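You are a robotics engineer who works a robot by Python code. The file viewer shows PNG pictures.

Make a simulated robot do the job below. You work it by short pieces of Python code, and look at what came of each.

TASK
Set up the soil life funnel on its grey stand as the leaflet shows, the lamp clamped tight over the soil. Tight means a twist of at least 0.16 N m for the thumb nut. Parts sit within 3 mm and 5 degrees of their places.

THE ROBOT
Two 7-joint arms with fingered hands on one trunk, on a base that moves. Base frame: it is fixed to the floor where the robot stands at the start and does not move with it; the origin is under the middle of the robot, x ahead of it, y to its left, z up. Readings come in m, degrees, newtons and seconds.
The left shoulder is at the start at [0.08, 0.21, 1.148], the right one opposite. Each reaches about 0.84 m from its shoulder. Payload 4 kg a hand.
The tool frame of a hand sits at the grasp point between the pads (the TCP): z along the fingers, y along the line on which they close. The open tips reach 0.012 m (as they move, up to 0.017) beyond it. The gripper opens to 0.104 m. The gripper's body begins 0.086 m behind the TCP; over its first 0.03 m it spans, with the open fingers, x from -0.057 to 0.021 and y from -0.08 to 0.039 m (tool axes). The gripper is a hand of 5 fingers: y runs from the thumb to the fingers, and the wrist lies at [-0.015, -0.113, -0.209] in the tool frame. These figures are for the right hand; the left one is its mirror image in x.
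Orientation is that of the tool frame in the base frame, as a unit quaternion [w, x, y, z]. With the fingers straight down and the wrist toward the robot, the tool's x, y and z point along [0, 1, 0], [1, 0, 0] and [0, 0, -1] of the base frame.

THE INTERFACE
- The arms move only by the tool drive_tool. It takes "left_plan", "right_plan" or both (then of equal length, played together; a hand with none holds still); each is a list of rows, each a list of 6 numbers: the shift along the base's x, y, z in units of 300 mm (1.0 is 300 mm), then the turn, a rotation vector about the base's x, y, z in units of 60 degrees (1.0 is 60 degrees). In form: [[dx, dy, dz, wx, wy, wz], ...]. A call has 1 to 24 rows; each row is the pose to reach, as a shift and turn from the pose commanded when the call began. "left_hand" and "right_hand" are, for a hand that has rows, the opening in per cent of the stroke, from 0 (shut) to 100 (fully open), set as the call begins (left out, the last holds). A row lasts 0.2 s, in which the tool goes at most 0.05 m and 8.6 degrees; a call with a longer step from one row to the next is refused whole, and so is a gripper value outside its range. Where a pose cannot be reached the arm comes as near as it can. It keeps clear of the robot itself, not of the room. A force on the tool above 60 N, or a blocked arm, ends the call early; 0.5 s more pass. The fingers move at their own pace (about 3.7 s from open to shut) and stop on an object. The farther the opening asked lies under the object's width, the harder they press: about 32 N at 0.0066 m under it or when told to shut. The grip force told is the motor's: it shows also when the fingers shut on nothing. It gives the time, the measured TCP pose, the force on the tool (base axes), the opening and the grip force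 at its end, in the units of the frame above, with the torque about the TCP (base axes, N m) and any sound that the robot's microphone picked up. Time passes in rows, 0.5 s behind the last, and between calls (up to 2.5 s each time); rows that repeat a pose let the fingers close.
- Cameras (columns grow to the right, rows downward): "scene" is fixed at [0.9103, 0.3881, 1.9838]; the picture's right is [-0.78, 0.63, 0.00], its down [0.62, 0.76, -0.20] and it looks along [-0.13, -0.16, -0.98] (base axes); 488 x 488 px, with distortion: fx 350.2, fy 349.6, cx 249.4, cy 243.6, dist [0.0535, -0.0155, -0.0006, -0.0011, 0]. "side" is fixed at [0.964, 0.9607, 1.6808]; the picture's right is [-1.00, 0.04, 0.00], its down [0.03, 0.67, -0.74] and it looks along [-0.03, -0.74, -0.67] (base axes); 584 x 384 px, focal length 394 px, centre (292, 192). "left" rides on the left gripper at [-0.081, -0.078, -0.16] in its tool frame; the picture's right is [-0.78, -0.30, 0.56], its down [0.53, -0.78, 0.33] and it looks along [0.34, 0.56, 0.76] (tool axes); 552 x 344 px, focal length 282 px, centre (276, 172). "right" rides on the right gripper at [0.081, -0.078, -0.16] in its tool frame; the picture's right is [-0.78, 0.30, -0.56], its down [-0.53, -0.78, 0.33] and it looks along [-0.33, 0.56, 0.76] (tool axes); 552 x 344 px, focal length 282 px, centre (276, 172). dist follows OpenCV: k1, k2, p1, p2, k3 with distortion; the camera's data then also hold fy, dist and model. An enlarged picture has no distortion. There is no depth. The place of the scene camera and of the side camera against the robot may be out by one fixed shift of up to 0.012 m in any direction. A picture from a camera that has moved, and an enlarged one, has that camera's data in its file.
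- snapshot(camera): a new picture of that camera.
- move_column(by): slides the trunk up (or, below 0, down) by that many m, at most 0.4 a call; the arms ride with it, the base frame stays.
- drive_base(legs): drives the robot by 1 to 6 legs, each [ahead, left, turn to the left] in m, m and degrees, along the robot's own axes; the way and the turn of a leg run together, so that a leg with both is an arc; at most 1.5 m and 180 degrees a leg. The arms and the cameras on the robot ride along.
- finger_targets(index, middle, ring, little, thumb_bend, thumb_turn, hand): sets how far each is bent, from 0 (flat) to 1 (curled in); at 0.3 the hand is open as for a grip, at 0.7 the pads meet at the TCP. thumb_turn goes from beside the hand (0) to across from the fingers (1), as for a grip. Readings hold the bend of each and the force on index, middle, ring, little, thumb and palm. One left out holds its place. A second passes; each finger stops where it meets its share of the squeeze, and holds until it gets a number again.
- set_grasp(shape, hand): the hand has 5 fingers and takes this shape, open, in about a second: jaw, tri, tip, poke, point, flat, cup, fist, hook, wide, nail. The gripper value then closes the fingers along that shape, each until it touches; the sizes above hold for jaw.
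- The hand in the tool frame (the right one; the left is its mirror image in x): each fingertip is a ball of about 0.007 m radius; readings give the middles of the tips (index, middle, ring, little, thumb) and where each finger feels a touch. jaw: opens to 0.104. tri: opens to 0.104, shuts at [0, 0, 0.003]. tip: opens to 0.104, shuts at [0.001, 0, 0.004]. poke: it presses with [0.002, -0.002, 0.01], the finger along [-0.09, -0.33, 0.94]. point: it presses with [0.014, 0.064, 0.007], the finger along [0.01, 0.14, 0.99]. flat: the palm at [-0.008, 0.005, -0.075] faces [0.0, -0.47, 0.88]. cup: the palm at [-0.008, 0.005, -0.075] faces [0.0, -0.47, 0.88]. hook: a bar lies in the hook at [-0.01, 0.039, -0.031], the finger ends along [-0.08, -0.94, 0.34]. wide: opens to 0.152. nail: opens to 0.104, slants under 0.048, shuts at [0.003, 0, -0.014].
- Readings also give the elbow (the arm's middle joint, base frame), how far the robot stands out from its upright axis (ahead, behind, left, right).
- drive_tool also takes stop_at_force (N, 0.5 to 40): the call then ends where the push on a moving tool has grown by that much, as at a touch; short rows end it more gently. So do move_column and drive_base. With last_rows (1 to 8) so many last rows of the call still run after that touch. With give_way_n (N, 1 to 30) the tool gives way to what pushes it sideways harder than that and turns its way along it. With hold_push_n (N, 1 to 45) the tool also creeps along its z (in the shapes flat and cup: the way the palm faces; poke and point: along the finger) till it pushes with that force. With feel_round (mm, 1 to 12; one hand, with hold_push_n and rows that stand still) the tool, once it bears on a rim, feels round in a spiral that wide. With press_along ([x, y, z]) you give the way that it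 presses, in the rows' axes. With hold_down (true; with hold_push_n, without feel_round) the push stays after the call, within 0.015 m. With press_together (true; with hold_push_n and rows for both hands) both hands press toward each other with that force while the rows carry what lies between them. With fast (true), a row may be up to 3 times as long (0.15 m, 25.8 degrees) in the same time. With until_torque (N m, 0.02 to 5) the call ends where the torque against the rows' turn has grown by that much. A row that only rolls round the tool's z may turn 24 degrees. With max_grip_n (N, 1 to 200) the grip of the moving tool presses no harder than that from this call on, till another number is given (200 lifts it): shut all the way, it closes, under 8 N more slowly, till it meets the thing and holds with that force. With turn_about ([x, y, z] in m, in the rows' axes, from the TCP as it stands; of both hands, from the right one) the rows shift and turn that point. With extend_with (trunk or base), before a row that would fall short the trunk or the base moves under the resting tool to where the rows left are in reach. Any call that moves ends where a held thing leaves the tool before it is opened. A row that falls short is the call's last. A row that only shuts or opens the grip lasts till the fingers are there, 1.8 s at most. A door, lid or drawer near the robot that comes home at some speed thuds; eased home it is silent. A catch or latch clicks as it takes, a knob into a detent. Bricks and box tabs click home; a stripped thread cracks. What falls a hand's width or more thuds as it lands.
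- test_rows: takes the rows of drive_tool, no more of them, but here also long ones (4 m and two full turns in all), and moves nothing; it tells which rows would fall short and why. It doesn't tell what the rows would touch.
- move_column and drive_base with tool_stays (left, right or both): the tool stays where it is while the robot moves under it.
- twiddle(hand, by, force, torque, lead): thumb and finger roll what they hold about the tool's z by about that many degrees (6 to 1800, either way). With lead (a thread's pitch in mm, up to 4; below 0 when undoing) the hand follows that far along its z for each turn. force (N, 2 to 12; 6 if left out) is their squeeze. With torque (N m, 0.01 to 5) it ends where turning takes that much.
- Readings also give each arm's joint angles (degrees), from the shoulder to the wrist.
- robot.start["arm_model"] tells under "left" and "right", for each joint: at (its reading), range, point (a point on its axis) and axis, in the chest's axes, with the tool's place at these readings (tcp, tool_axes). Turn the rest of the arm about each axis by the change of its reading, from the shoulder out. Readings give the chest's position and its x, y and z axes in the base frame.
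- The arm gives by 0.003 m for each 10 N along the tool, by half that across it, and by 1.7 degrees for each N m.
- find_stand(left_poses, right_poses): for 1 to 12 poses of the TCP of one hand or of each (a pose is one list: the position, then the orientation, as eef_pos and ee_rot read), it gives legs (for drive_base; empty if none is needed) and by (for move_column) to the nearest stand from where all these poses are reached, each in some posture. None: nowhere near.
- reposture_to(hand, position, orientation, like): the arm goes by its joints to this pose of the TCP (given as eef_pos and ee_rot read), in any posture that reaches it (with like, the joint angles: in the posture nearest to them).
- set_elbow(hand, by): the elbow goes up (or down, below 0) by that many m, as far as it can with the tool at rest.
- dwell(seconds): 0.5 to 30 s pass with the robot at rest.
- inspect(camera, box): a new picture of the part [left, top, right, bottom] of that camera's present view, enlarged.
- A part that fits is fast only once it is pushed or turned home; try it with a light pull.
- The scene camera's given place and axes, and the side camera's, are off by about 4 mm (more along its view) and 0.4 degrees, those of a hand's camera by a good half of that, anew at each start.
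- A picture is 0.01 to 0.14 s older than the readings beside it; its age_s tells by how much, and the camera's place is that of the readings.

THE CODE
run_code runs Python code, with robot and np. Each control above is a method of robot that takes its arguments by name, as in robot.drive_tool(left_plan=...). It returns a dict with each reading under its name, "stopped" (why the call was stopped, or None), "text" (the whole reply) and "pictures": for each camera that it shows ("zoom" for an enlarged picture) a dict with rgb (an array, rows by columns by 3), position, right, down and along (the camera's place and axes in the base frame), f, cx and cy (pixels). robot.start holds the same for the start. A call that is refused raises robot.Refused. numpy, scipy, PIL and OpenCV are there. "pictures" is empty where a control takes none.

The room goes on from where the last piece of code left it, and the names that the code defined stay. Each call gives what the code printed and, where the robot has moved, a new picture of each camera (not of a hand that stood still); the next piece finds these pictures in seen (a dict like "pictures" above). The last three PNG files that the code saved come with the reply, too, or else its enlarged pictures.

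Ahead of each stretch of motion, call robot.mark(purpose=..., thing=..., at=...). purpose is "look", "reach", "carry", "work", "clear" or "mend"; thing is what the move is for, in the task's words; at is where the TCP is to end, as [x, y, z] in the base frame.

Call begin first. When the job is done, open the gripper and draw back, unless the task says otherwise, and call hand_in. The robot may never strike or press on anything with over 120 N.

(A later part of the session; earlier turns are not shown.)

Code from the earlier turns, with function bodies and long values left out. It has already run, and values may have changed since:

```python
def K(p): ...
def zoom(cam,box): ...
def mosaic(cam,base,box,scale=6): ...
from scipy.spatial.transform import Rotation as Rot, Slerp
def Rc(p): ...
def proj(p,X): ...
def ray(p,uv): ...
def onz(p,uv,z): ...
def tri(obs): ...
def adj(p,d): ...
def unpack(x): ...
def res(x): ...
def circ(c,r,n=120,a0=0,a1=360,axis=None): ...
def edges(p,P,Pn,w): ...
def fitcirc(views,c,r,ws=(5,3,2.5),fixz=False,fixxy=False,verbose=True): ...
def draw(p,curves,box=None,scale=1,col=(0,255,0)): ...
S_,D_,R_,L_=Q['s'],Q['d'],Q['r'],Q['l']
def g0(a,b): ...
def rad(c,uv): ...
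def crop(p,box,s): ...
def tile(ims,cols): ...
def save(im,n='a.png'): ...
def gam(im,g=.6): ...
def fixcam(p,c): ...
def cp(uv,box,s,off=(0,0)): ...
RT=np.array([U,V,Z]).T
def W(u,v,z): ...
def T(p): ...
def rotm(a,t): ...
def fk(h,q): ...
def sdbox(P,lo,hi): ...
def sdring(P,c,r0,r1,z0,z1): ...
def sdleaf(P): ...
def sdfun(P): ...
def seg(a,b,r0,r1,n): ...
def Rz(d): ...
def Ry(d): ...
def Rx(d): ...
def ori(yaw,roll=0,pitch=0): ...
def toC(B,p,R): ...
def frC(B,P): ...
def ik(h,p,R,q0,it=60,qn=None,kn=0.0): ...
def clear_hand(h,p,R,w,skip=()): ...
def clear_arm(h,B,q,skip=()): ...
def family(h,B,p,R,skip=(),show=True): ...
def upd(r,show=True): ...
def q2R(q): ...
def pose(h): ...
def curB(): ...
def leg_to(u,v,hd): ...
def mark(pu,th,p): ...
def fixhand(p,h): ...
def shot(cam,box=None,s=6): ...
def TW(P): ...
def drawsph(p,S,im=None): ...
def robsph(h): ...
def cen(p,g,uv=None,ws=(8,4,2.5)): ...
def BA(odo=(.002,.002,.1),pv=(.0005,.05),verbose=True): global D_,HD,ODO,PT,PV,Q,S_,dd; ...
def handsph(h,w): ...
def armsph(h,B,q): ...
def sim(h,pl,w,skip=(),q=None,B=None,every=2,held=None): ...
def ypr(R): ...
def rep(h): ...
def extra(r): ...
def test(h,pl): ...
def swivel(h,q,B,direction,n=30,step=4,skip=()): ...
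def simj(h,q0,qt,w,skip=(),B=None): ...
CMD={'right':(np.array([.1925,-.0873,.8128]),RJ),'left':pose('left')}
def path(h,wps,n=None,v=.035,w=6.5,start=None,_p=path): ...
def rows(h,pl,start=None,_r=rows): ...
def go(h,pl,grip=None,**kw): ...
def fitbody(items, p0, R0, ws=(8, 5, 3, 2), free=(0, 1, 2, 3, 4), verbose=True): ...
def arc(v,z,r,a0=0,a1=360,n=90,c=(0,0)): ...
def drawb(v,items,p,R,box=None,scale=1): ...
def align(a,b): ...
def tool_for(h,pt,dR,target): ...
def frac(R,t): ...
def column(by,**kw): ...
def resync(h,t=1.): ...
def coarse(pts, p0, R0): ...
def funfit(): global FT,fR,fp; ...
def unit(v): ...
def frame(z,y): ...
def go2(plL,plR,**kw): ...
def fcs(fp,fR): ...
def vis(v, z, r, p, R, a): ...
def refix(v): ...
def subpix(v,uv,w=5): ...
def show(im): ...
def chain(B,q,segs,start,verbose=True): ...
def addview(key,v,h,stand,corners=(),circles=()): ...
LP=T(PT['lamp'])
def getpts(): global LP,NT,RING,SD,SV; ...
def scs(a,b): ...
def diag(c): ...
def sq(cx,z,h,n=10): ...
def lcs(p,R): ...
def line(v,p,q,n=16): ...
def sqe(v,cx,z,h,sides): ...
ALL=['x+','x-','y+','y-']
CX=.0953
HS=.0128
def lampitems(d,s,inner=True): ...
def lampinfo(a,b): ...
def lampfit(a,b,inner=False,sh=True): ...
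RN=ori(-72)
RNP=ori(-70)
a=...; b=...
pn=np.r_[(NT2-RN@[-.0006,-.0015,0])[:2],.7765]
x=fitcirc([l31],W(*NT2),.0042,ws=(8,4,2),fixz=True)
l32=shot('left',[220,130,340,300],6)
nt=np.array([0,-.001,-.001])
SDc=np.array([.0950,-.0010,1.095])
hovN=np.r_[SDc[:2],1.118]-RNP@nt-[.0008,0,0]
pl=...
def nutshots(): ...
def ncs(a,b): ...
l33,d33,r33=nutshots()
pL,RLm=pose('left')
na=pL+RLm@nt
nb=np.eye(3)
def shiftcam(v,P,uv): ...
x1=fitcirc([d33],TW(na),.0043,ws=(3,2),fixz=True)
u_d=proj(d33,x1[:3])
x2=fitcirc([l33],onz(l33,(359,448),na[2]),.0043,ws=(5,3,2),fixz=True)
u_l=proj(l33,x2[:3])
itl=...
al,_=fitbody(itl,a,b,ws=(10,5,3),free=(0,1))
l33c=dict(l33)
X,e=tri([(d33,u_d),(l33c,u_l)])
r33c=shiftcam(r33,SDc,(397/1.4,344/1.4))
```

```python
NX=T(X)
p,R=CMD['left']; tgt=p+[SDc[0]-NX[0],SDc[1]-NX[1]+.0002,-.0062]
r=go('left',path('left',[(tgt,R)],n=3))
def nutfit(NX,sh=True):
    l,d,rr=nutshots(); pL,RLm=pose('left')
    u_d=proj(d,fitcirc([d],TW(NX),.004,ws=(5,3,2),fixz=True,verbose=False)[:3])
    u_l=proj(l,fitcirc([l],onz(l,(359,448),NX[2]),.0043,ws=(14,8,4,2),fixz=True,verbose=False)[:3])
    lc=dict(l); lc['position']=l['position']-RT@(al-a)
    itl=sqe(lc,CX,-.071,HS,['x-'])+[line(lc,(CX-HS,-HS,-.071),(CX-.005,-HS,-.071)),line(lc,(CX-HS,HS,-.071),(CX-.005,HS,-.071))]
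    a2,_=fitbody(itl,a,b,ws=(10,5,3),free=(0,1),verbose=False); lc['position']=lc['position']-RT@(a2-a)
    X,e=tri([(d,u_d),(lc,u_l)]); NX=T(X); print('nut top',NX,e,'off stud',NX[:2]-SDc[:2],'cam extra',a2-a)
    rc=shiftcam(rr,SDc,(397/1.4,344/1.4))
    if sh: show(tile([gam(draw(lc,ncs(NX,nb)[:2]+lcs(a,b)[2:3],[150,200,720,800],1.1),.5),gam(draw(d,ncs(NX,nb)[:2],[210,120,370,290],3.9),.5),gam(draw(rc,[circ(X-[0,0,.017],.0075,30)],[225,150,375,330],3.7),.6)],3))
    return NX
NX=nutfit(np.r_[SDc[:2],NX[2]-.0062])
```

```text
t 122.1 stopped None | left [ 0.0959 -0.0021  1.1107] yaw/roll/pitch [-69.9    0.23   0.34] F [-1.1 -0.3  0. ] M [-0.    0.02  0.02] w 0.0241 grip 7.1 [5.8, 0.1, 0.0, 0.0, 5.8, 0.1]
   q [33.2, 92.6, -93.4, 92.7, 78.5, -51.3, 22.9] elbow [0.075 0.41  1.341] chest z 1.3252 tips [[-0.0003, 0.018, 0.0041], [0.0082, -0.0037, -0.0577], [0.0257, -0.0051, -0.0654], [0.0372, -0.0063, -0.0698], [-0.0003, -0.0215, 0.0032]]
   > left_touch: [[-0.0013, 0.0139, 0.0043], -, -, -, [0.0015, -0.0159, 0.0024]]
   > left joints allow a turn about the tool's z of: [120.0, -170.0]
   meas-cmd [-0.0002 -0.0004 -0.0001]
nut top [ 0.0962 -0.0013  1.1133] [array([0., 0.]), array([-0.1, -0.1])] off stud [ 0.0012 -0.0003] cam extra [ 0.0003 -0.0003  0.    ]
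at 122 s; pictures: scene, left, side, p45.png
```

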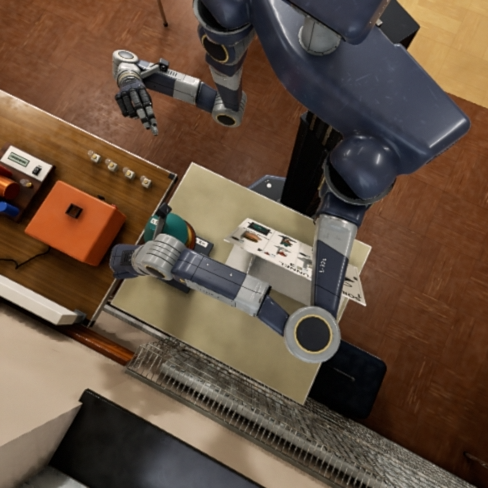

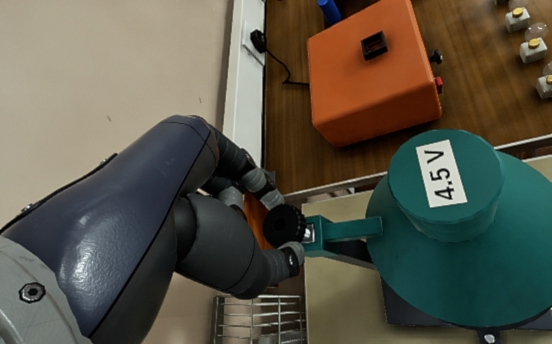

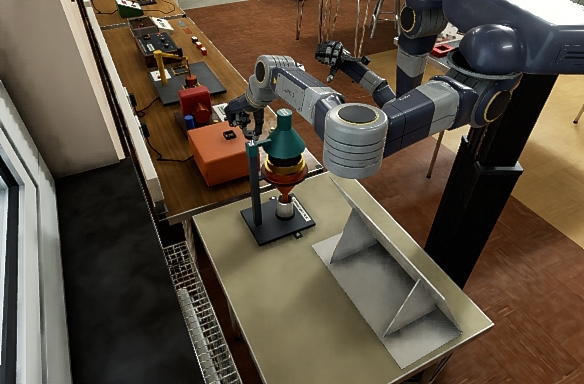

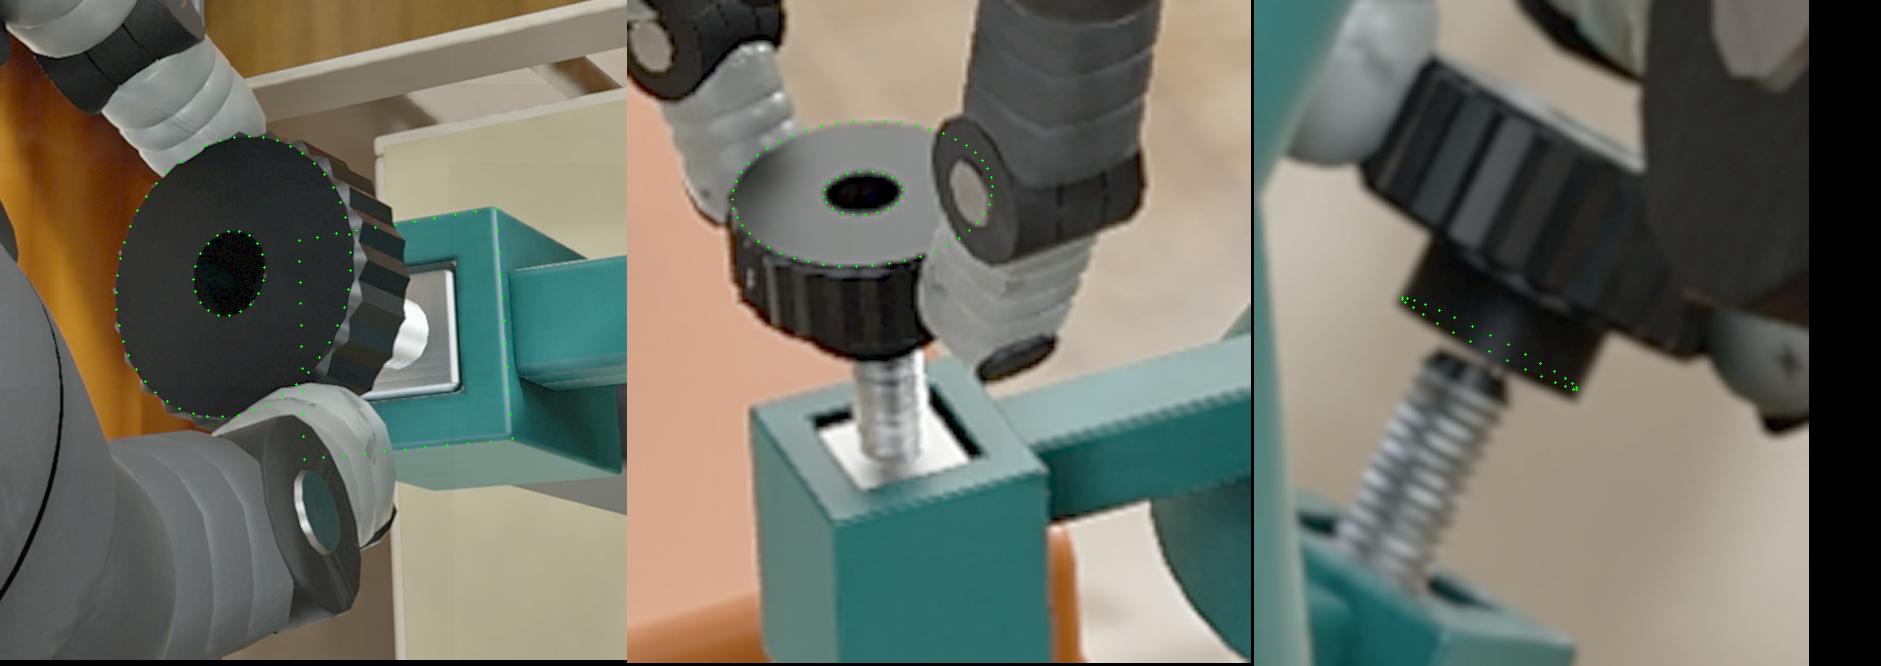

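```python
p,R=CMD['left']; z0=pose('left')[0][2]
pl=[(p+[-.0009,.0004,-dz],R) for dz in (0,.0003,.001,.0017,.0024,.0031,.0038,.0045,.0052,.006)]
mark('carry','thumb nut',pl[-4][0])
r=go('left',pl,stop_at_force=2.5)
NX=nutfit(np.r_[SDc[:2],NX[2]+pose('left')[0][2]-z0])
```

```text
t 124.4 stopped None | left [ 0.0956 -0.0026  1.1056] yaw/roll/pitch [-69.9    0.23   0.34] F [ 0.   0.1 -0.7] M [-0.02 -0.04 -0.01] w 0.0241 grip 6.7 [5.6, 0.0, 0.0, 0.0, 5.8, 0.0]
   q [33.1, 91.9, -93.9, 92.7, 77.5, -50.9, 23.3] elbow [0.074 0.41  1.335] chest z 1.3252 tips [[-0.0003, 0.018, 0.0041], [0.0082, -0.0037, -0.0577], [0.0257, -0.0051, -0.0654], [0.0372, -0.0063, -0.0698], [-0.0003, -0.0215, 0.0032]]
   > left_touch: [[-0.0009, 0.0135, 0.0043], -, -, -, [0.0021, -0.0164, 0.003]]
   > left joints allow a turn about the tool's z of: [120.0, -170.0]
   meas-cmd [ 0.0004 -0.0013  0.0008]
nut top [ 0.0956 -0.0018  1.1074] [array([-0., -0.]), array([0.2, 0.1])] off stud [ 0.0006 -0.0008] cam extra [0.0002 0.0004 0.    ]
at 124 s; pictures: scene, left, side, p46.png
```

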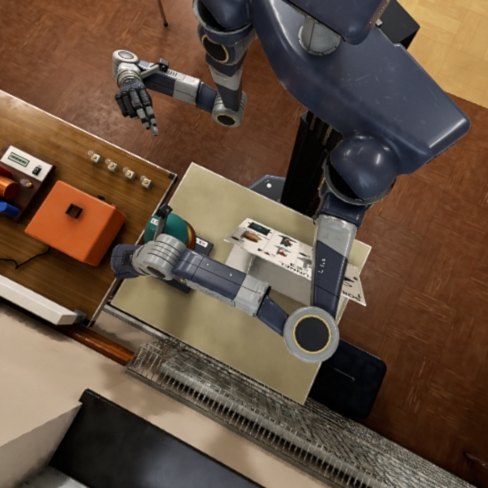

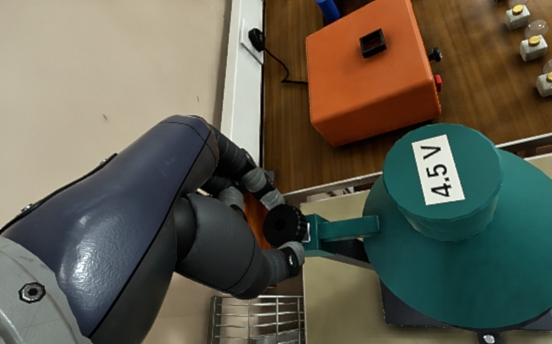

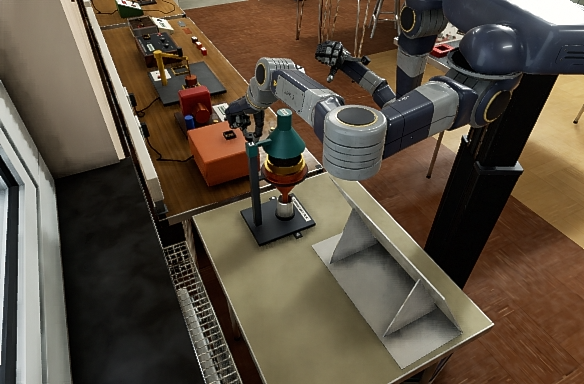

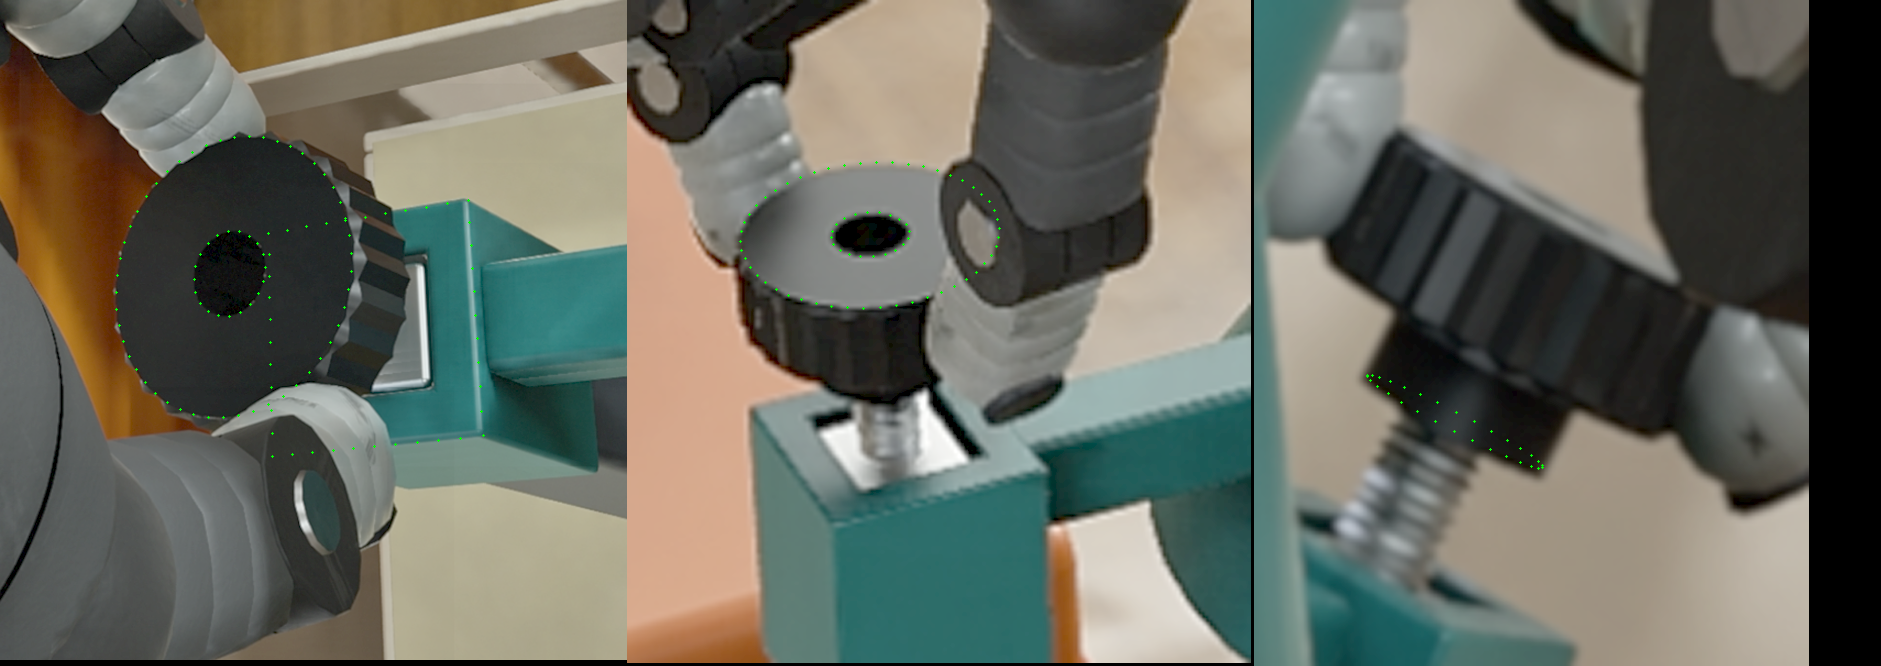

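```python
p,R=CMD['left']; z0=pose('left')[0][2]
pl=[(p+[-.0004,.0006,-.0007*(i+1)],R) for i in range(11)]
r=go('left',pl,stop_at_force=2.5)
NX=nutfit(np.r_[SDc[:2],NX[2]+pose('left')[0][2]-z0])
```

```text
t 127.1 stopped stopped in row 11 (left hand): the force on the tool changed by as much as was asked; the commanded pose now lies on the row's line, as far along as the tool got | left [ 0.0949 -0.0034  1.1009] yaw/roll/pitch [-69.9    0.23   0.34] F [ 0.3 -0.1  0.9] M [-0.01 -0.03 -0.02] w 0.0237 grip 7.0 [5.9, 0.1, 0.0, 0.0, 6.0, 0.0]
   q [33.2, 91.2, -94.3, 92.8, 76.6, -50.5, 23.5] elbow [0.074 0.413 1.333] chest z 1.3252 tips [[-0.0003, 0.018, 0.0041], [0.0082, -0.0037, -0.0577], [0.0257, -0.0051, -0.0654], [0.0372, -0.0063, -0.0698], [-0.0003, -0.0215, 0.0032]]
   > left_touch: [[-0.0017, 0.0125, 0.0035], -, -, -, [0.0011, -0.0157, 0.003]]
   > left joints allow a turn about the tool's z of: [120.0, -170.0]
   > stopped in row 11 (left hand): the force on the tool changed by as much as was asked; the commanded pose now lies on the row's line, as far along as the tool got
   meas-cmd [ 0.0001 -0.0027  0.0038]
nut top [ 0.0949 -0.0023  1.1017] [array([-0.3, -0.2]), array([1.1, 0.9])] off stud [-0.0001 -0.0013] cam extra [-0.0001  0.      0.    ]
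at 127 s; pictures: scene, left, side, p47.png
```

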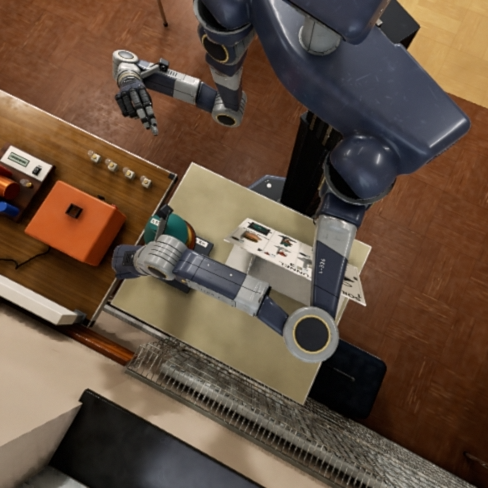

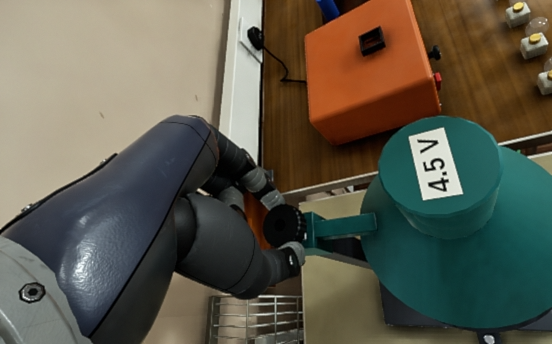

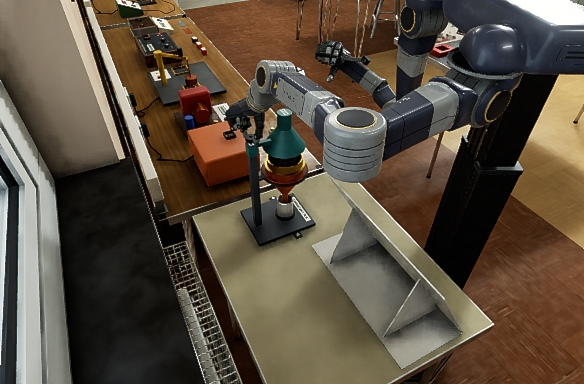

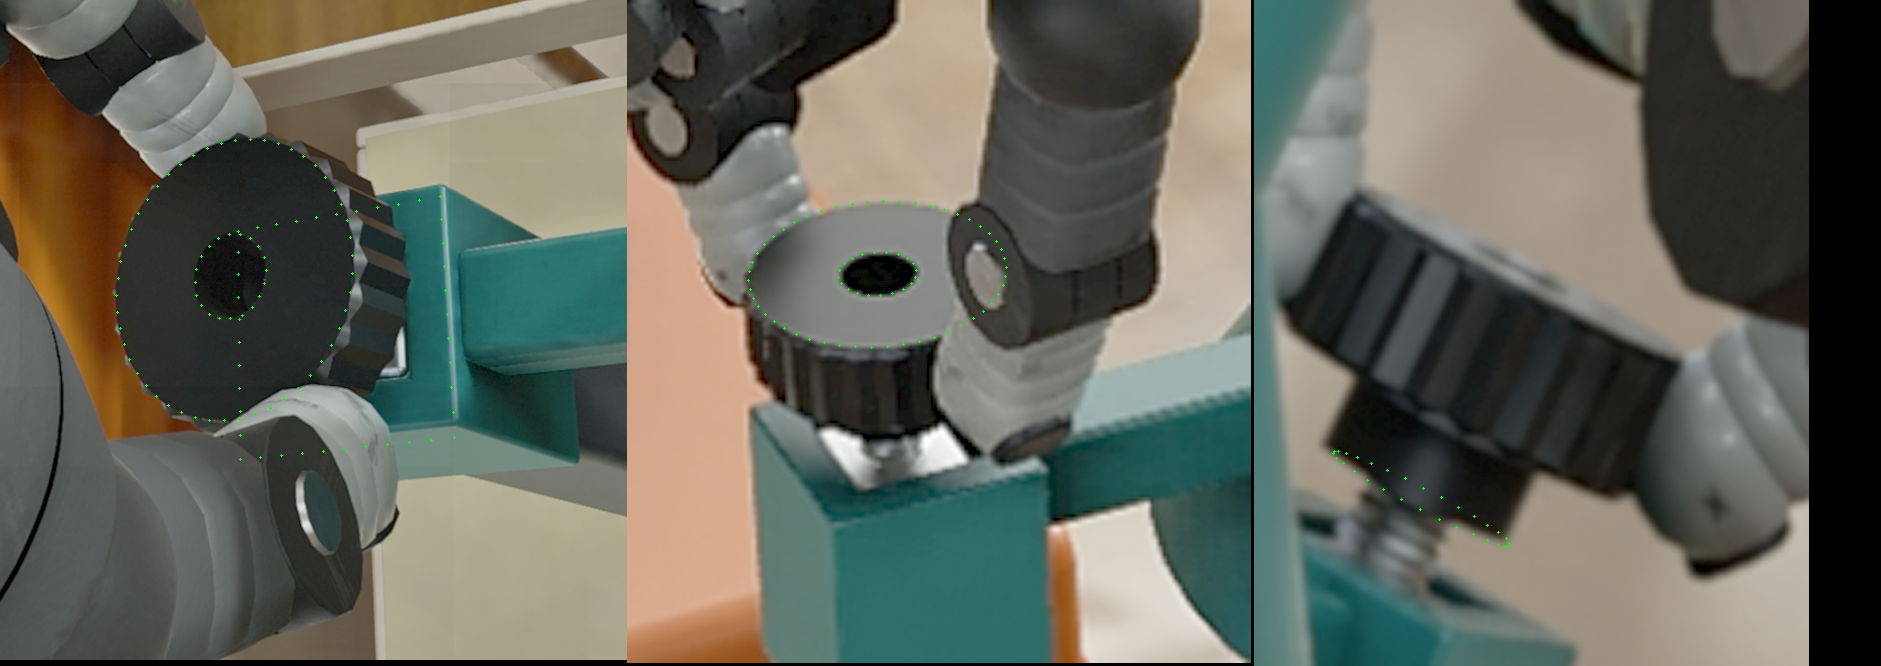

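```python
def nutz(guess,sh=True):
    l,d,rr=nutshots()
    x=fitcirc([d],TW(np.r_[SDc[:2],guess]),.004,ws=(5,3,2),fixz=True,verbose=False); uv=proj(d,x[:3])
    zs=np.linspace(1.09,1.11,401); e=np.linalg.norm(proj(d,TW(np.c_[np.tile(SDc[:2],(401,1)),zs]))-uv,axis=1); z=zs[e.argmin()]
    print('nut top z %.4f (px off axis %.1f)'%(z,e.min()))
    if sh: show(tile([gam(crop(l,[150,200,720,800],1.1),.5),gam(draw(d,ncs(np.r_[SDc[:2],z],nb)[:2],[210,120,370,290],3.9),.5),gam(crop(rr,[205,160,355,340],3.7),.6)],3))
    return z
zn=nutz(1.102,False)
mark('work','thumb nut',pose('left')[0]-[0,0,.005])
r=upd(robot.twiddle(hand='left',by=360,force=6,torque=.22,lead=1.25),False); rep('left'); extra(r)
zn=nutz(zn-.001)
```

```text
nut top z 1.1024 (px off axis 0.5)
t 149.5 stopped None | left [ 0.0953 -0.0027  1.1003] yaw/roll/pitch [-69.9    0.23   0.34] F [-0.1  0.8 -0.6] M [0.   0.   0.02] w 0.034 grip 0.1 [0.1, 0.1, 0.1, 0.0, 0.1, 0.0]
   q [33.2, 91.1, -94.4, 92.8, 76.5, -50.5, 23.6] elbow [0.078 0.413 1.333] chest z 1.3252 tips [[-0.0009, 0.0235, 0.0041], [0.0081, -0.0031, -0.0509], [0.0239, -0.0054, -0.0586], [0.038, -0.0072, -0.0644], [0.0007, -0.0266, 0.0021]]
   > fingers rolled: 358.0
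   > strokes: 11
nut top z 1.1008 (px off axis 0.5)
at 150 s; pictures: scene, left, side, p48.png
```

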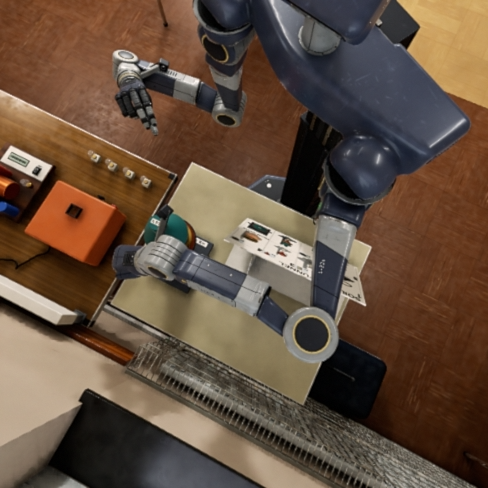

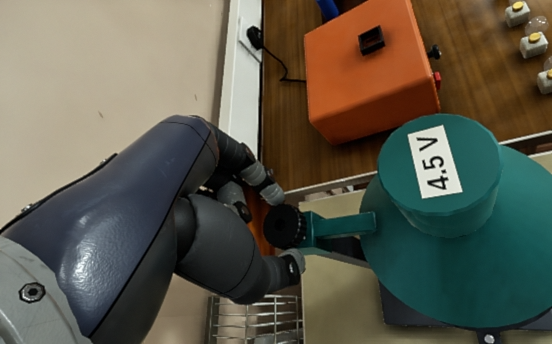

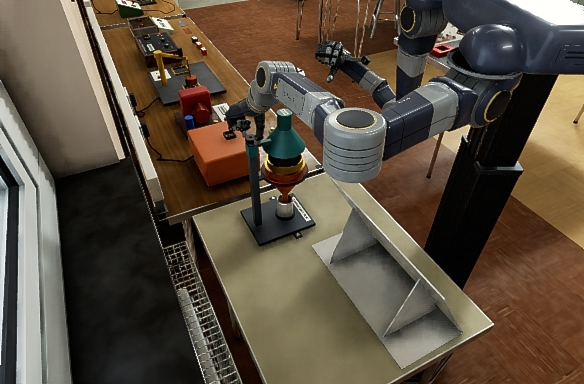

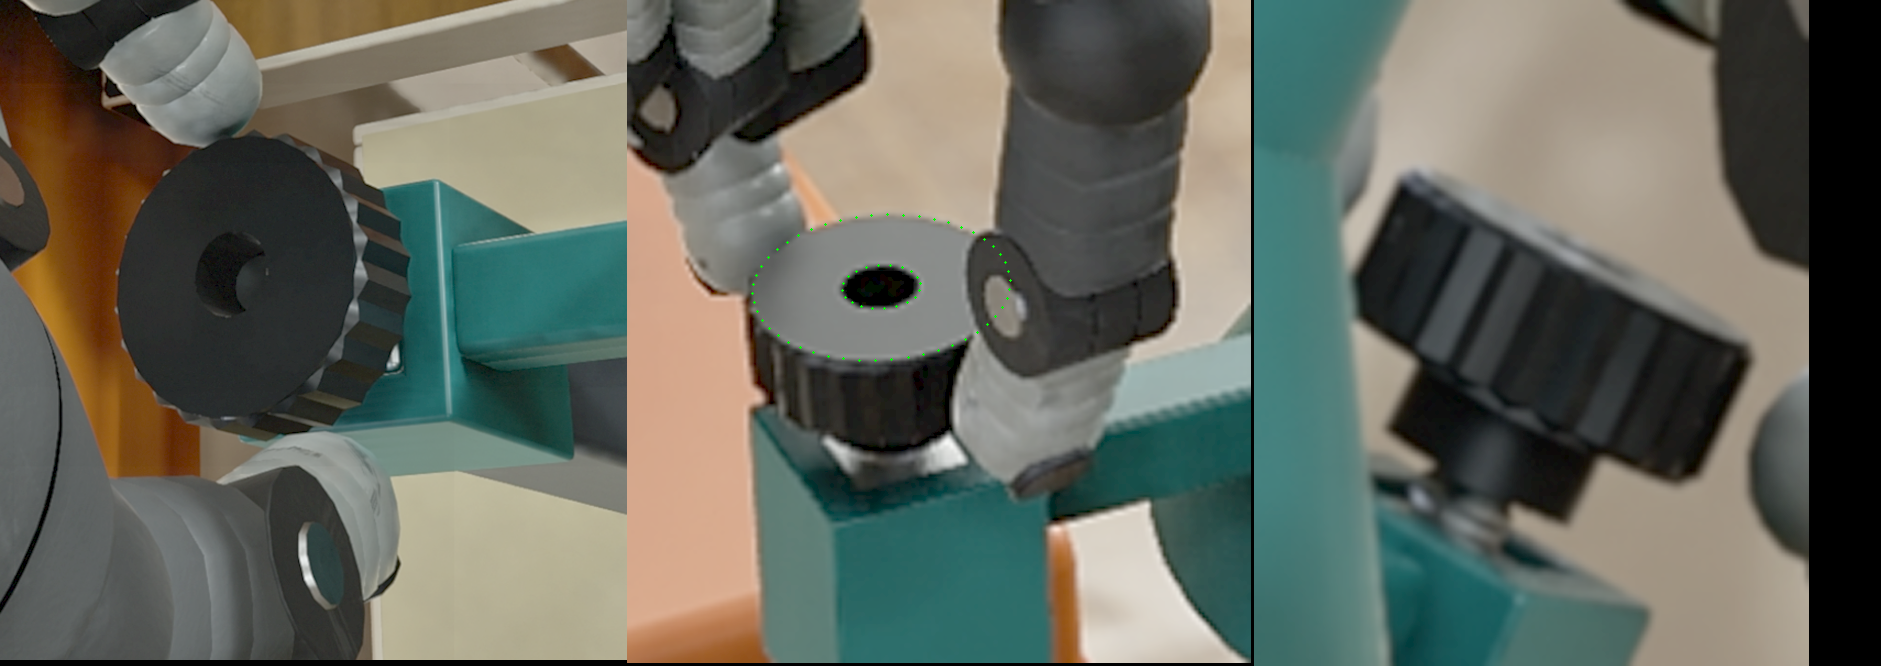

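```python
r=upd(robot.twiddle(hand='left',by=1260,force=6,torque=.22,lead=1.8),False); rep('left'); extra(r)
zn=nutz(zn-.003)
```

```text
t 212.3 stopped the twist at the wrist rose to the torque asked for | left [0.0936 0.0004 1.0971] yaw/roll/pitch [-146.61    0.     -0.  ] F [ 0.6 -0.1  0.5] M [-0.01 -0.04  0.  ] w 0.0353 grip 0.0 [0.1, 0.0, 0.1, 0.0, 0.0, 0.1]
   q [16.6, 81.3, -76.3, 52.2, 111.5, -90.8, -82.6] elbow [0.074 0.328 1.274] chest z 1.3252 tips [[0.0001, 0.0249, 0.0045], [0.0088, -0.0032, -0.0505], [0.0252, -0.0076, -0.0585], [0.0371, -0.0088, -0.0647], [0.0007, -0.0251, 0.0036]]
   > left_mean force: [-0.08, -0.3, -0.26]
   > right_mean force: [0.13, -0.22, 0.1]
   > fingers rolled: 906.0
   > strokes: 24
nut top z 1.0974 (px off axis 0.4)
at 212 s; pictures: scene, left, side, p49.png
```

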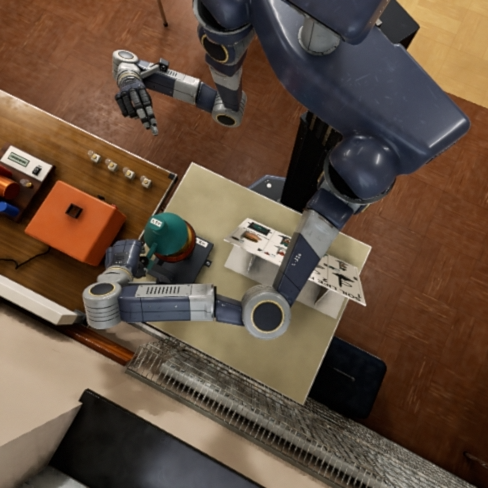

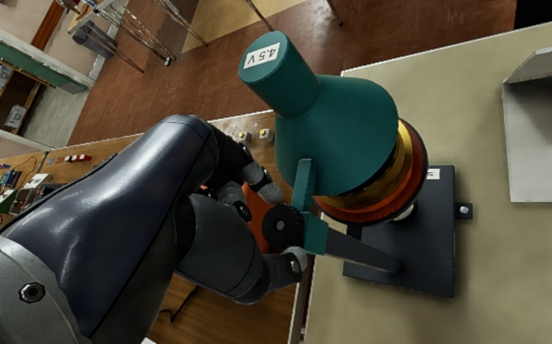

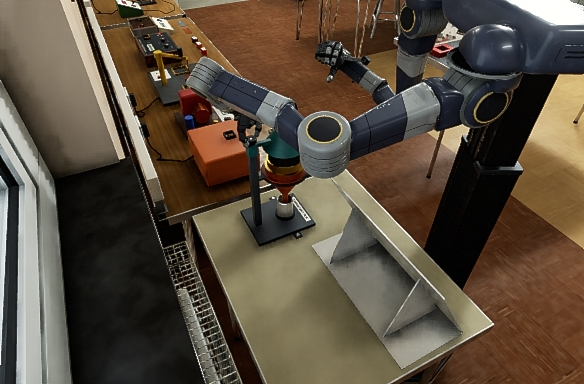

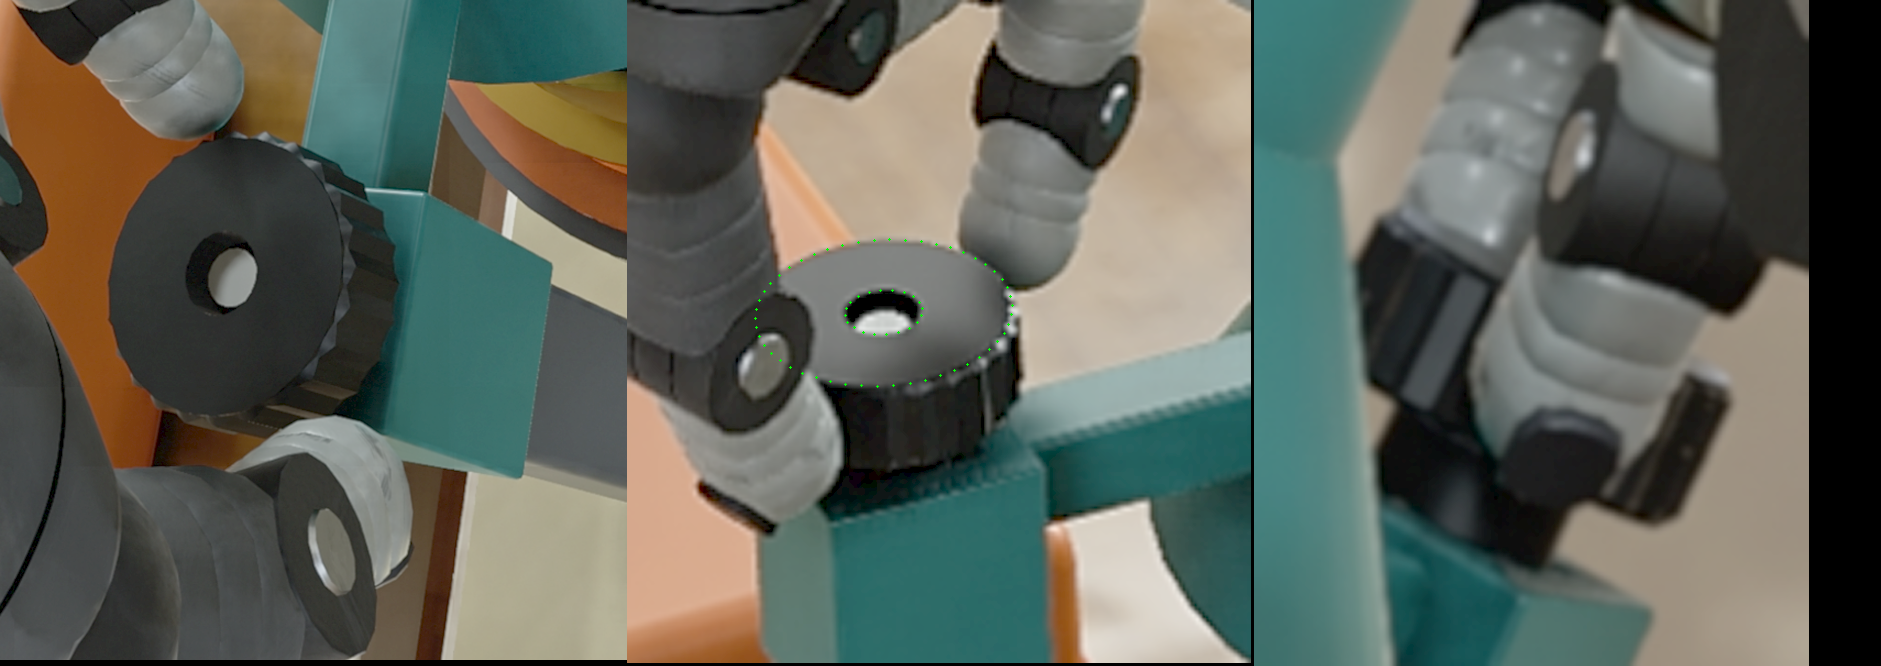

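```python
l40=shot('left',[220,10,480,320],4); s40=shot('scene',[110,190,210,290],6); d40=shot('side',[225,100,322,200],6); r40=shot('right',[130,225,270,344],6)
pL,RLm=pose('left')
def lcs2(a,b): return lcs(a,b)+[TW(np.array([[sx*.006,sy*.0131,0] for sx in(-1,1) for sy in (-1,1)])@b.T+a)]
print(a,np.degrees(Rot.from_matrix(b).as_rotvec()))
show(tile([gam(draw(s40,lcs2(a,b),[150,80,560,520],2)),gam(draw(d40,lcs2(a,b),[80,30,500,450],2))],2)); show(tile([gam(draw(l40,lcs2(a,b),None,.8)),gam(draw(r40,lcs2(a,b)))],2))
```

```text
[-0.0035 -0.0013  1.1475] [ 0.427  -2.2815 -0.0068]
at 212 s; pictures: p50.png, p51.png
```

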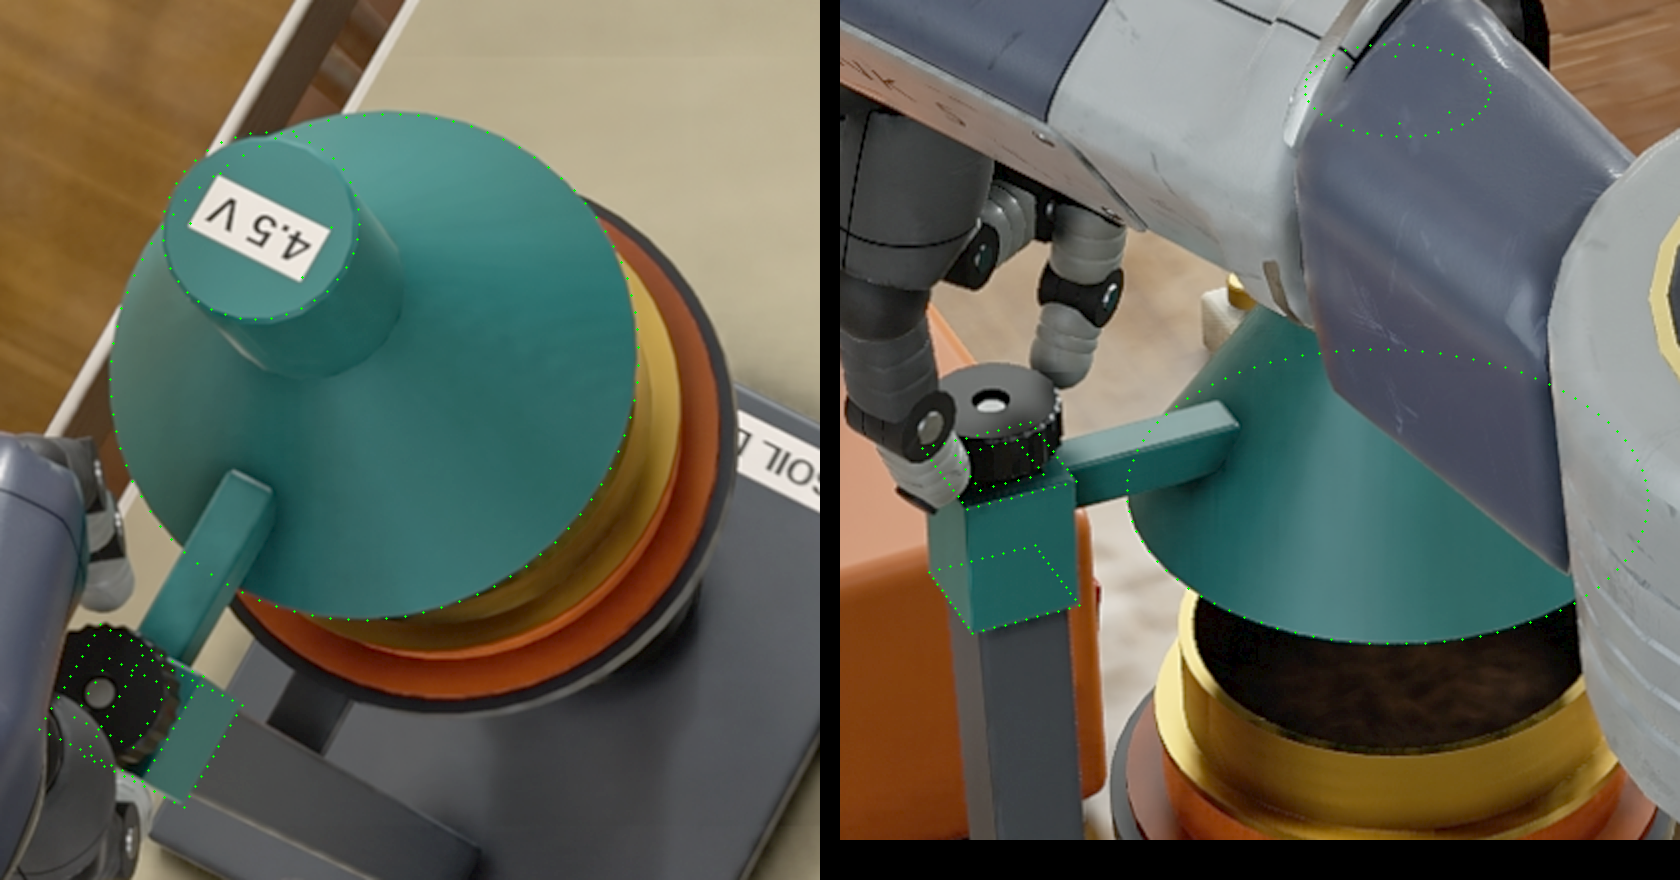

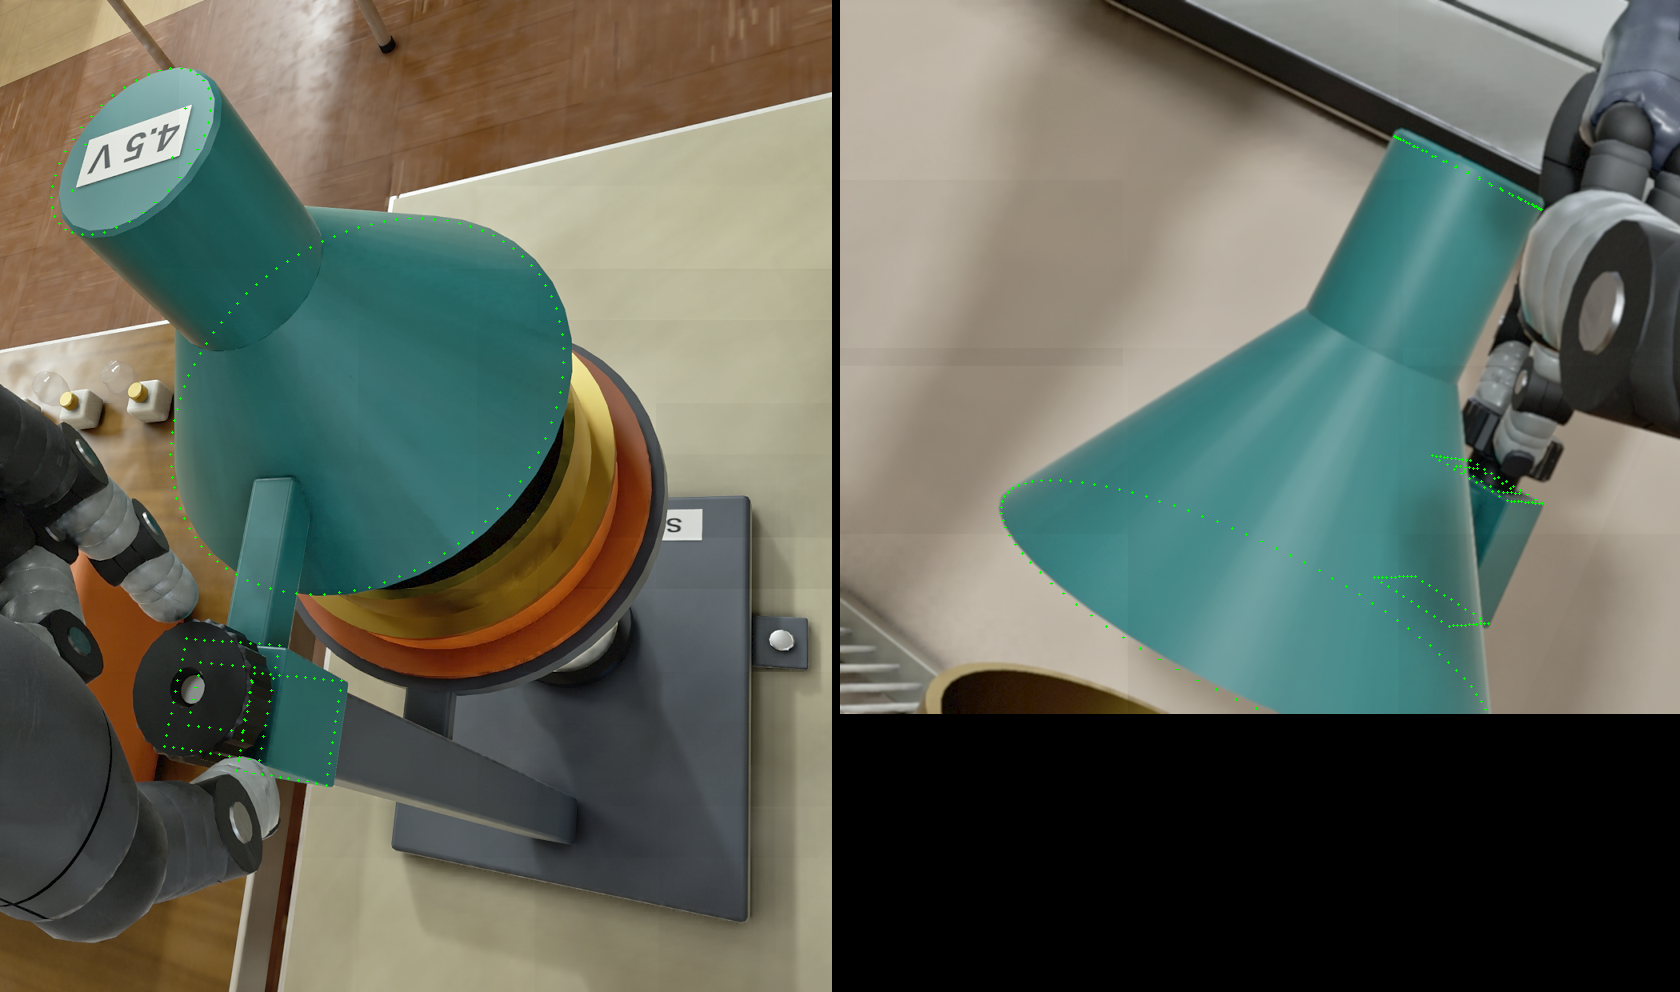

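```python
LBL=np.array([[-.006,-.0131,0],[-.006,.0131,0],[.006,.0131,0],[.006,-.0131,0]])
def labitems(v): return [line(v,LBL[i],LBL[(i+1)%4],12) for i in range(4)]
def lampitems2(d,s):
    it=[arc(d,-.104,.06,-20,105,60),arc(s,-.104,.06,15,215,60),arc(s,-.104,.06,280,335,20)]+labitems(s)
    it+=sqe(d,CX,-.104,HS,['x+','y+'])+sqe(s,CX,-.104,HS,['y+'])+[line(d,(CX-HS,HS,-.085),(CX-HS,HS,-.104)),line(s,(CX-HS,HS,-.071),(CX-HS,HS,-.104))]
    return it
def lampreport(a,b):
    lampinfo(a,b); Rn=Rz(-.25); an=np.array([.095,-.0009,1.0473])-Rn@[CX,0,-.104]
    for n,P in (('socket',(CX,0,-.104)),('shade',(0,0,-.104)),('middle',(.024,0,-.052)),('top',(0,0,0))):
        e=(a+b@P-an-Rn@P)*1000; print('  ',n,e.round(1),'%.1f mm'%np.linalg.norm(e))
a,b=fitbody(lampitems2(d40,s40),a,b,ws=(3,2,2),free=range(6),verbose=False); lampreport(a,b)
it0=[arc(D_,-.104,.06,70,250,60),arc(S_,-.104,.06,30,330,90)]+labitems(S_)+labitems(D_)+sqe(S_,CX,-.071,.0073,ALL)+sqe(D_,CX,-.071,.0073,ALL)
a0,b0=fitbody(it0,LP,Rz(-90.4),ws=(3,2,2),free=range(6),verbose=False); print('on table axis',b0[:,2])
CMD['right']=pose('right'); rep('right')
for RG in (ori(-62,85),ori(-50,80)):
    neck=a+b@[0,0,-.018]; pg2=neck-RG@[0,-.002,.004]
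    pl=path('right',[(pg2-RG[:,2]*.07,RG),(pg2,RG)]); print(RG[:,2]); sim('right',pl,.065,every=4)
SL=robsph('left'); S=handsph('right',.065); P=S[:,:3]@RG.T+pg2
print('hand-hand',(np.linalg.norm(P[:,None]-SL[None,:,:3],axis=2)-S[:,3:4]-SL[None,:,3]).min())
```

```text
socket bottom [ 0.0957 -0.0012  1.0467] top [ 0.0947 -0.0012  1.0797] rot [ 0.16 -1.76 -0.16]
   socket [ 0.7 -0.3 -0.6] 0.9 mm
   shade [ 0.8 -0.4 -3.5] 3.6 mm
   middle [-0.9 -0.5 -2.8] 3.0 mm
   top [-2.4 -0.7 -3.5] 4.4 mm
on table axis [-0.0007 -0.001   1.    ]
t 212.3 stopped the twist at the wrist rose to the torque asked for | right [-0.2118 -0.1242  1.1656] yaw/roll/pitch [47.88 -0.14 75.28] F [ 1.  -0.  -0.3] M [ 0.01 -0.04  0.02] w 0.0473 grip 0.0 [0.0, 0.1, 0.0, 0.0, 0.0, 0.0]
   q [66.2, 7.7, -18.2, 95.3, 124.7, -114.9, -63.4] elbow [-0.428 -0.022  1.026] chest z 1.3252 tips [[0.0085, 0.0309, 0.0046], [-0.0084, 0.0304, 0.0039], [-0.0257, -0.0071, -0.0551], [-0.0361, -0.0079, -0.0622], [0.0002, -0.0321, 0.0023]]
[ 0.8796  0.4677 -0.0872]
0 [-0.211 -0.124  1.165] [  66.    7.  -18.   95.  123. -113.  -63.] err 0.000 hand 0.196 lamp arm 0.234 table [-0.43 -0.02  1.03] 
4 [-0.195 -0.112  1.158] [  69.   -6.  -16.  102.  116. -105.  -49.] err 0.000 hand 0.176 lamp arm 0.236 table [-0.42  0.05  1.03] 
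8 [-0.158 -0.09   1.15 ] [ 68. -22. -16. 113. 103. -92. -36.] err 0.000 hand 0.136 lamp arm 0.252 leaf [-0.42  0.13  1.05] 
12 [-0.108 -0.061  1.142] [ 65. -39. -23. 124.  84. -72. -23.] err 0.000 hand 0.089 lamp arm 0.254 lamp [-0.42  0.2   1.1 ] 
16 [-0.036 -0.021  1.133] [ 66. -53. -45. 125.  56. -50.  -8.] err 0.000 hand 0.018 lamp arm 0.185 lamp [-0.42  0.24  1.15] 
18 [-0.005 -0.005  1.13 ] [ 69. -54. -52. 120.  52. -45. -10.] err 0.000 hand 0.001 lamp arm 0.153 lamp [-0.41  0.25  1.16] 
[ 0.7544  0.633  -0.1736]
0 [-0.21  -0.124  1.166] [  66.    7.  -18.   95.  123. -113.  -63.] err 0.000 hand 0.195 lamp arm 0.234 table [-0.43 -0.02  1.03] 
4 [-0.184 -0.117  1.163] [  67.   -2.  -18.  102.  114. -103.  -47.] err 0.000 hand 0.173 lamp arm 0.234 table [-0.43  0.02  1.03] 
8 [-0.144 -0.099  1.158] [ 65. -13. -19. 113. 100. -90. -30.] err 0.000 hand 0.136 lamp arm 0.245 table [-0.43  0.08  1.04] 
12 [-0.096 -0.073  1.15 ] [ 60. -22. -26. 123.  79. -73.  -8.] err 0.000 hand 0.090 lamp arm 0.260 lamp [-0.44  0.13  1.05] 
16 [-0.029 -0.028  1.137] [ 56. -25. -45. 124.  49. -54.  20.] err 0.000 hand 0.021 lamp arm 0.193 lamp [-0.45  0.14  1.06] 
18 [-0.004 -0.005  1.13 ] [ 56. -25. -53. 121.  43. -47.  22.] err 0.000 hand 0.003 lamp arm 0.162 lamp [-0.45  0.13  1.06] 
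hand-hand 0.01745098855573102
at 212 s; pictures: none, as the robot has not moved
```

```python
l41,d41,r41=nutshots()
for nm,its in (('shade',lambda d:[arc(d,-.104,.06,20,100,60)]),('socket bottom',lambda d:sqe(d,CX,-.104,HS,['y+'])),('socket near edge',lambda d:[line(d,(CX-HS,HS,-.085),(CX-HS,HS,-.104))]),('socket top',lambda d:sqe(d,CX,-.071,HS,['y+']))):
    o=[]
    for d in (d33,d41):
        v,P,Pn=its(d)[0]; e,n,ok=edges(v,TW(P@b.T+a),TW(Pn@b.T+a),3); o.append(e.mean(0))
    print(nm,(o[1]-o[0]).round(2),'px (0.42 mm each)')
A=crop(d33,[230,170,480,340],4);Bm=crop(d41,[230,170,480,340],4)
show(tile([gam(A),gam(Bm),np.clip(128+3*(A.astype(int)-Bm),0,255).astype(np.uint8)],2))
```

```text
shade [-0.01 -0.32] px (0.42 mm each)
socket bottom [-0.09 -0.35] px (0.42 mm each)
socket near edge [-0.16  0.01] px (0.42 mm each)
socket top [-0.12 -0.47] px (0.42 mm each)
at 212 s; pictures: p52.png
```

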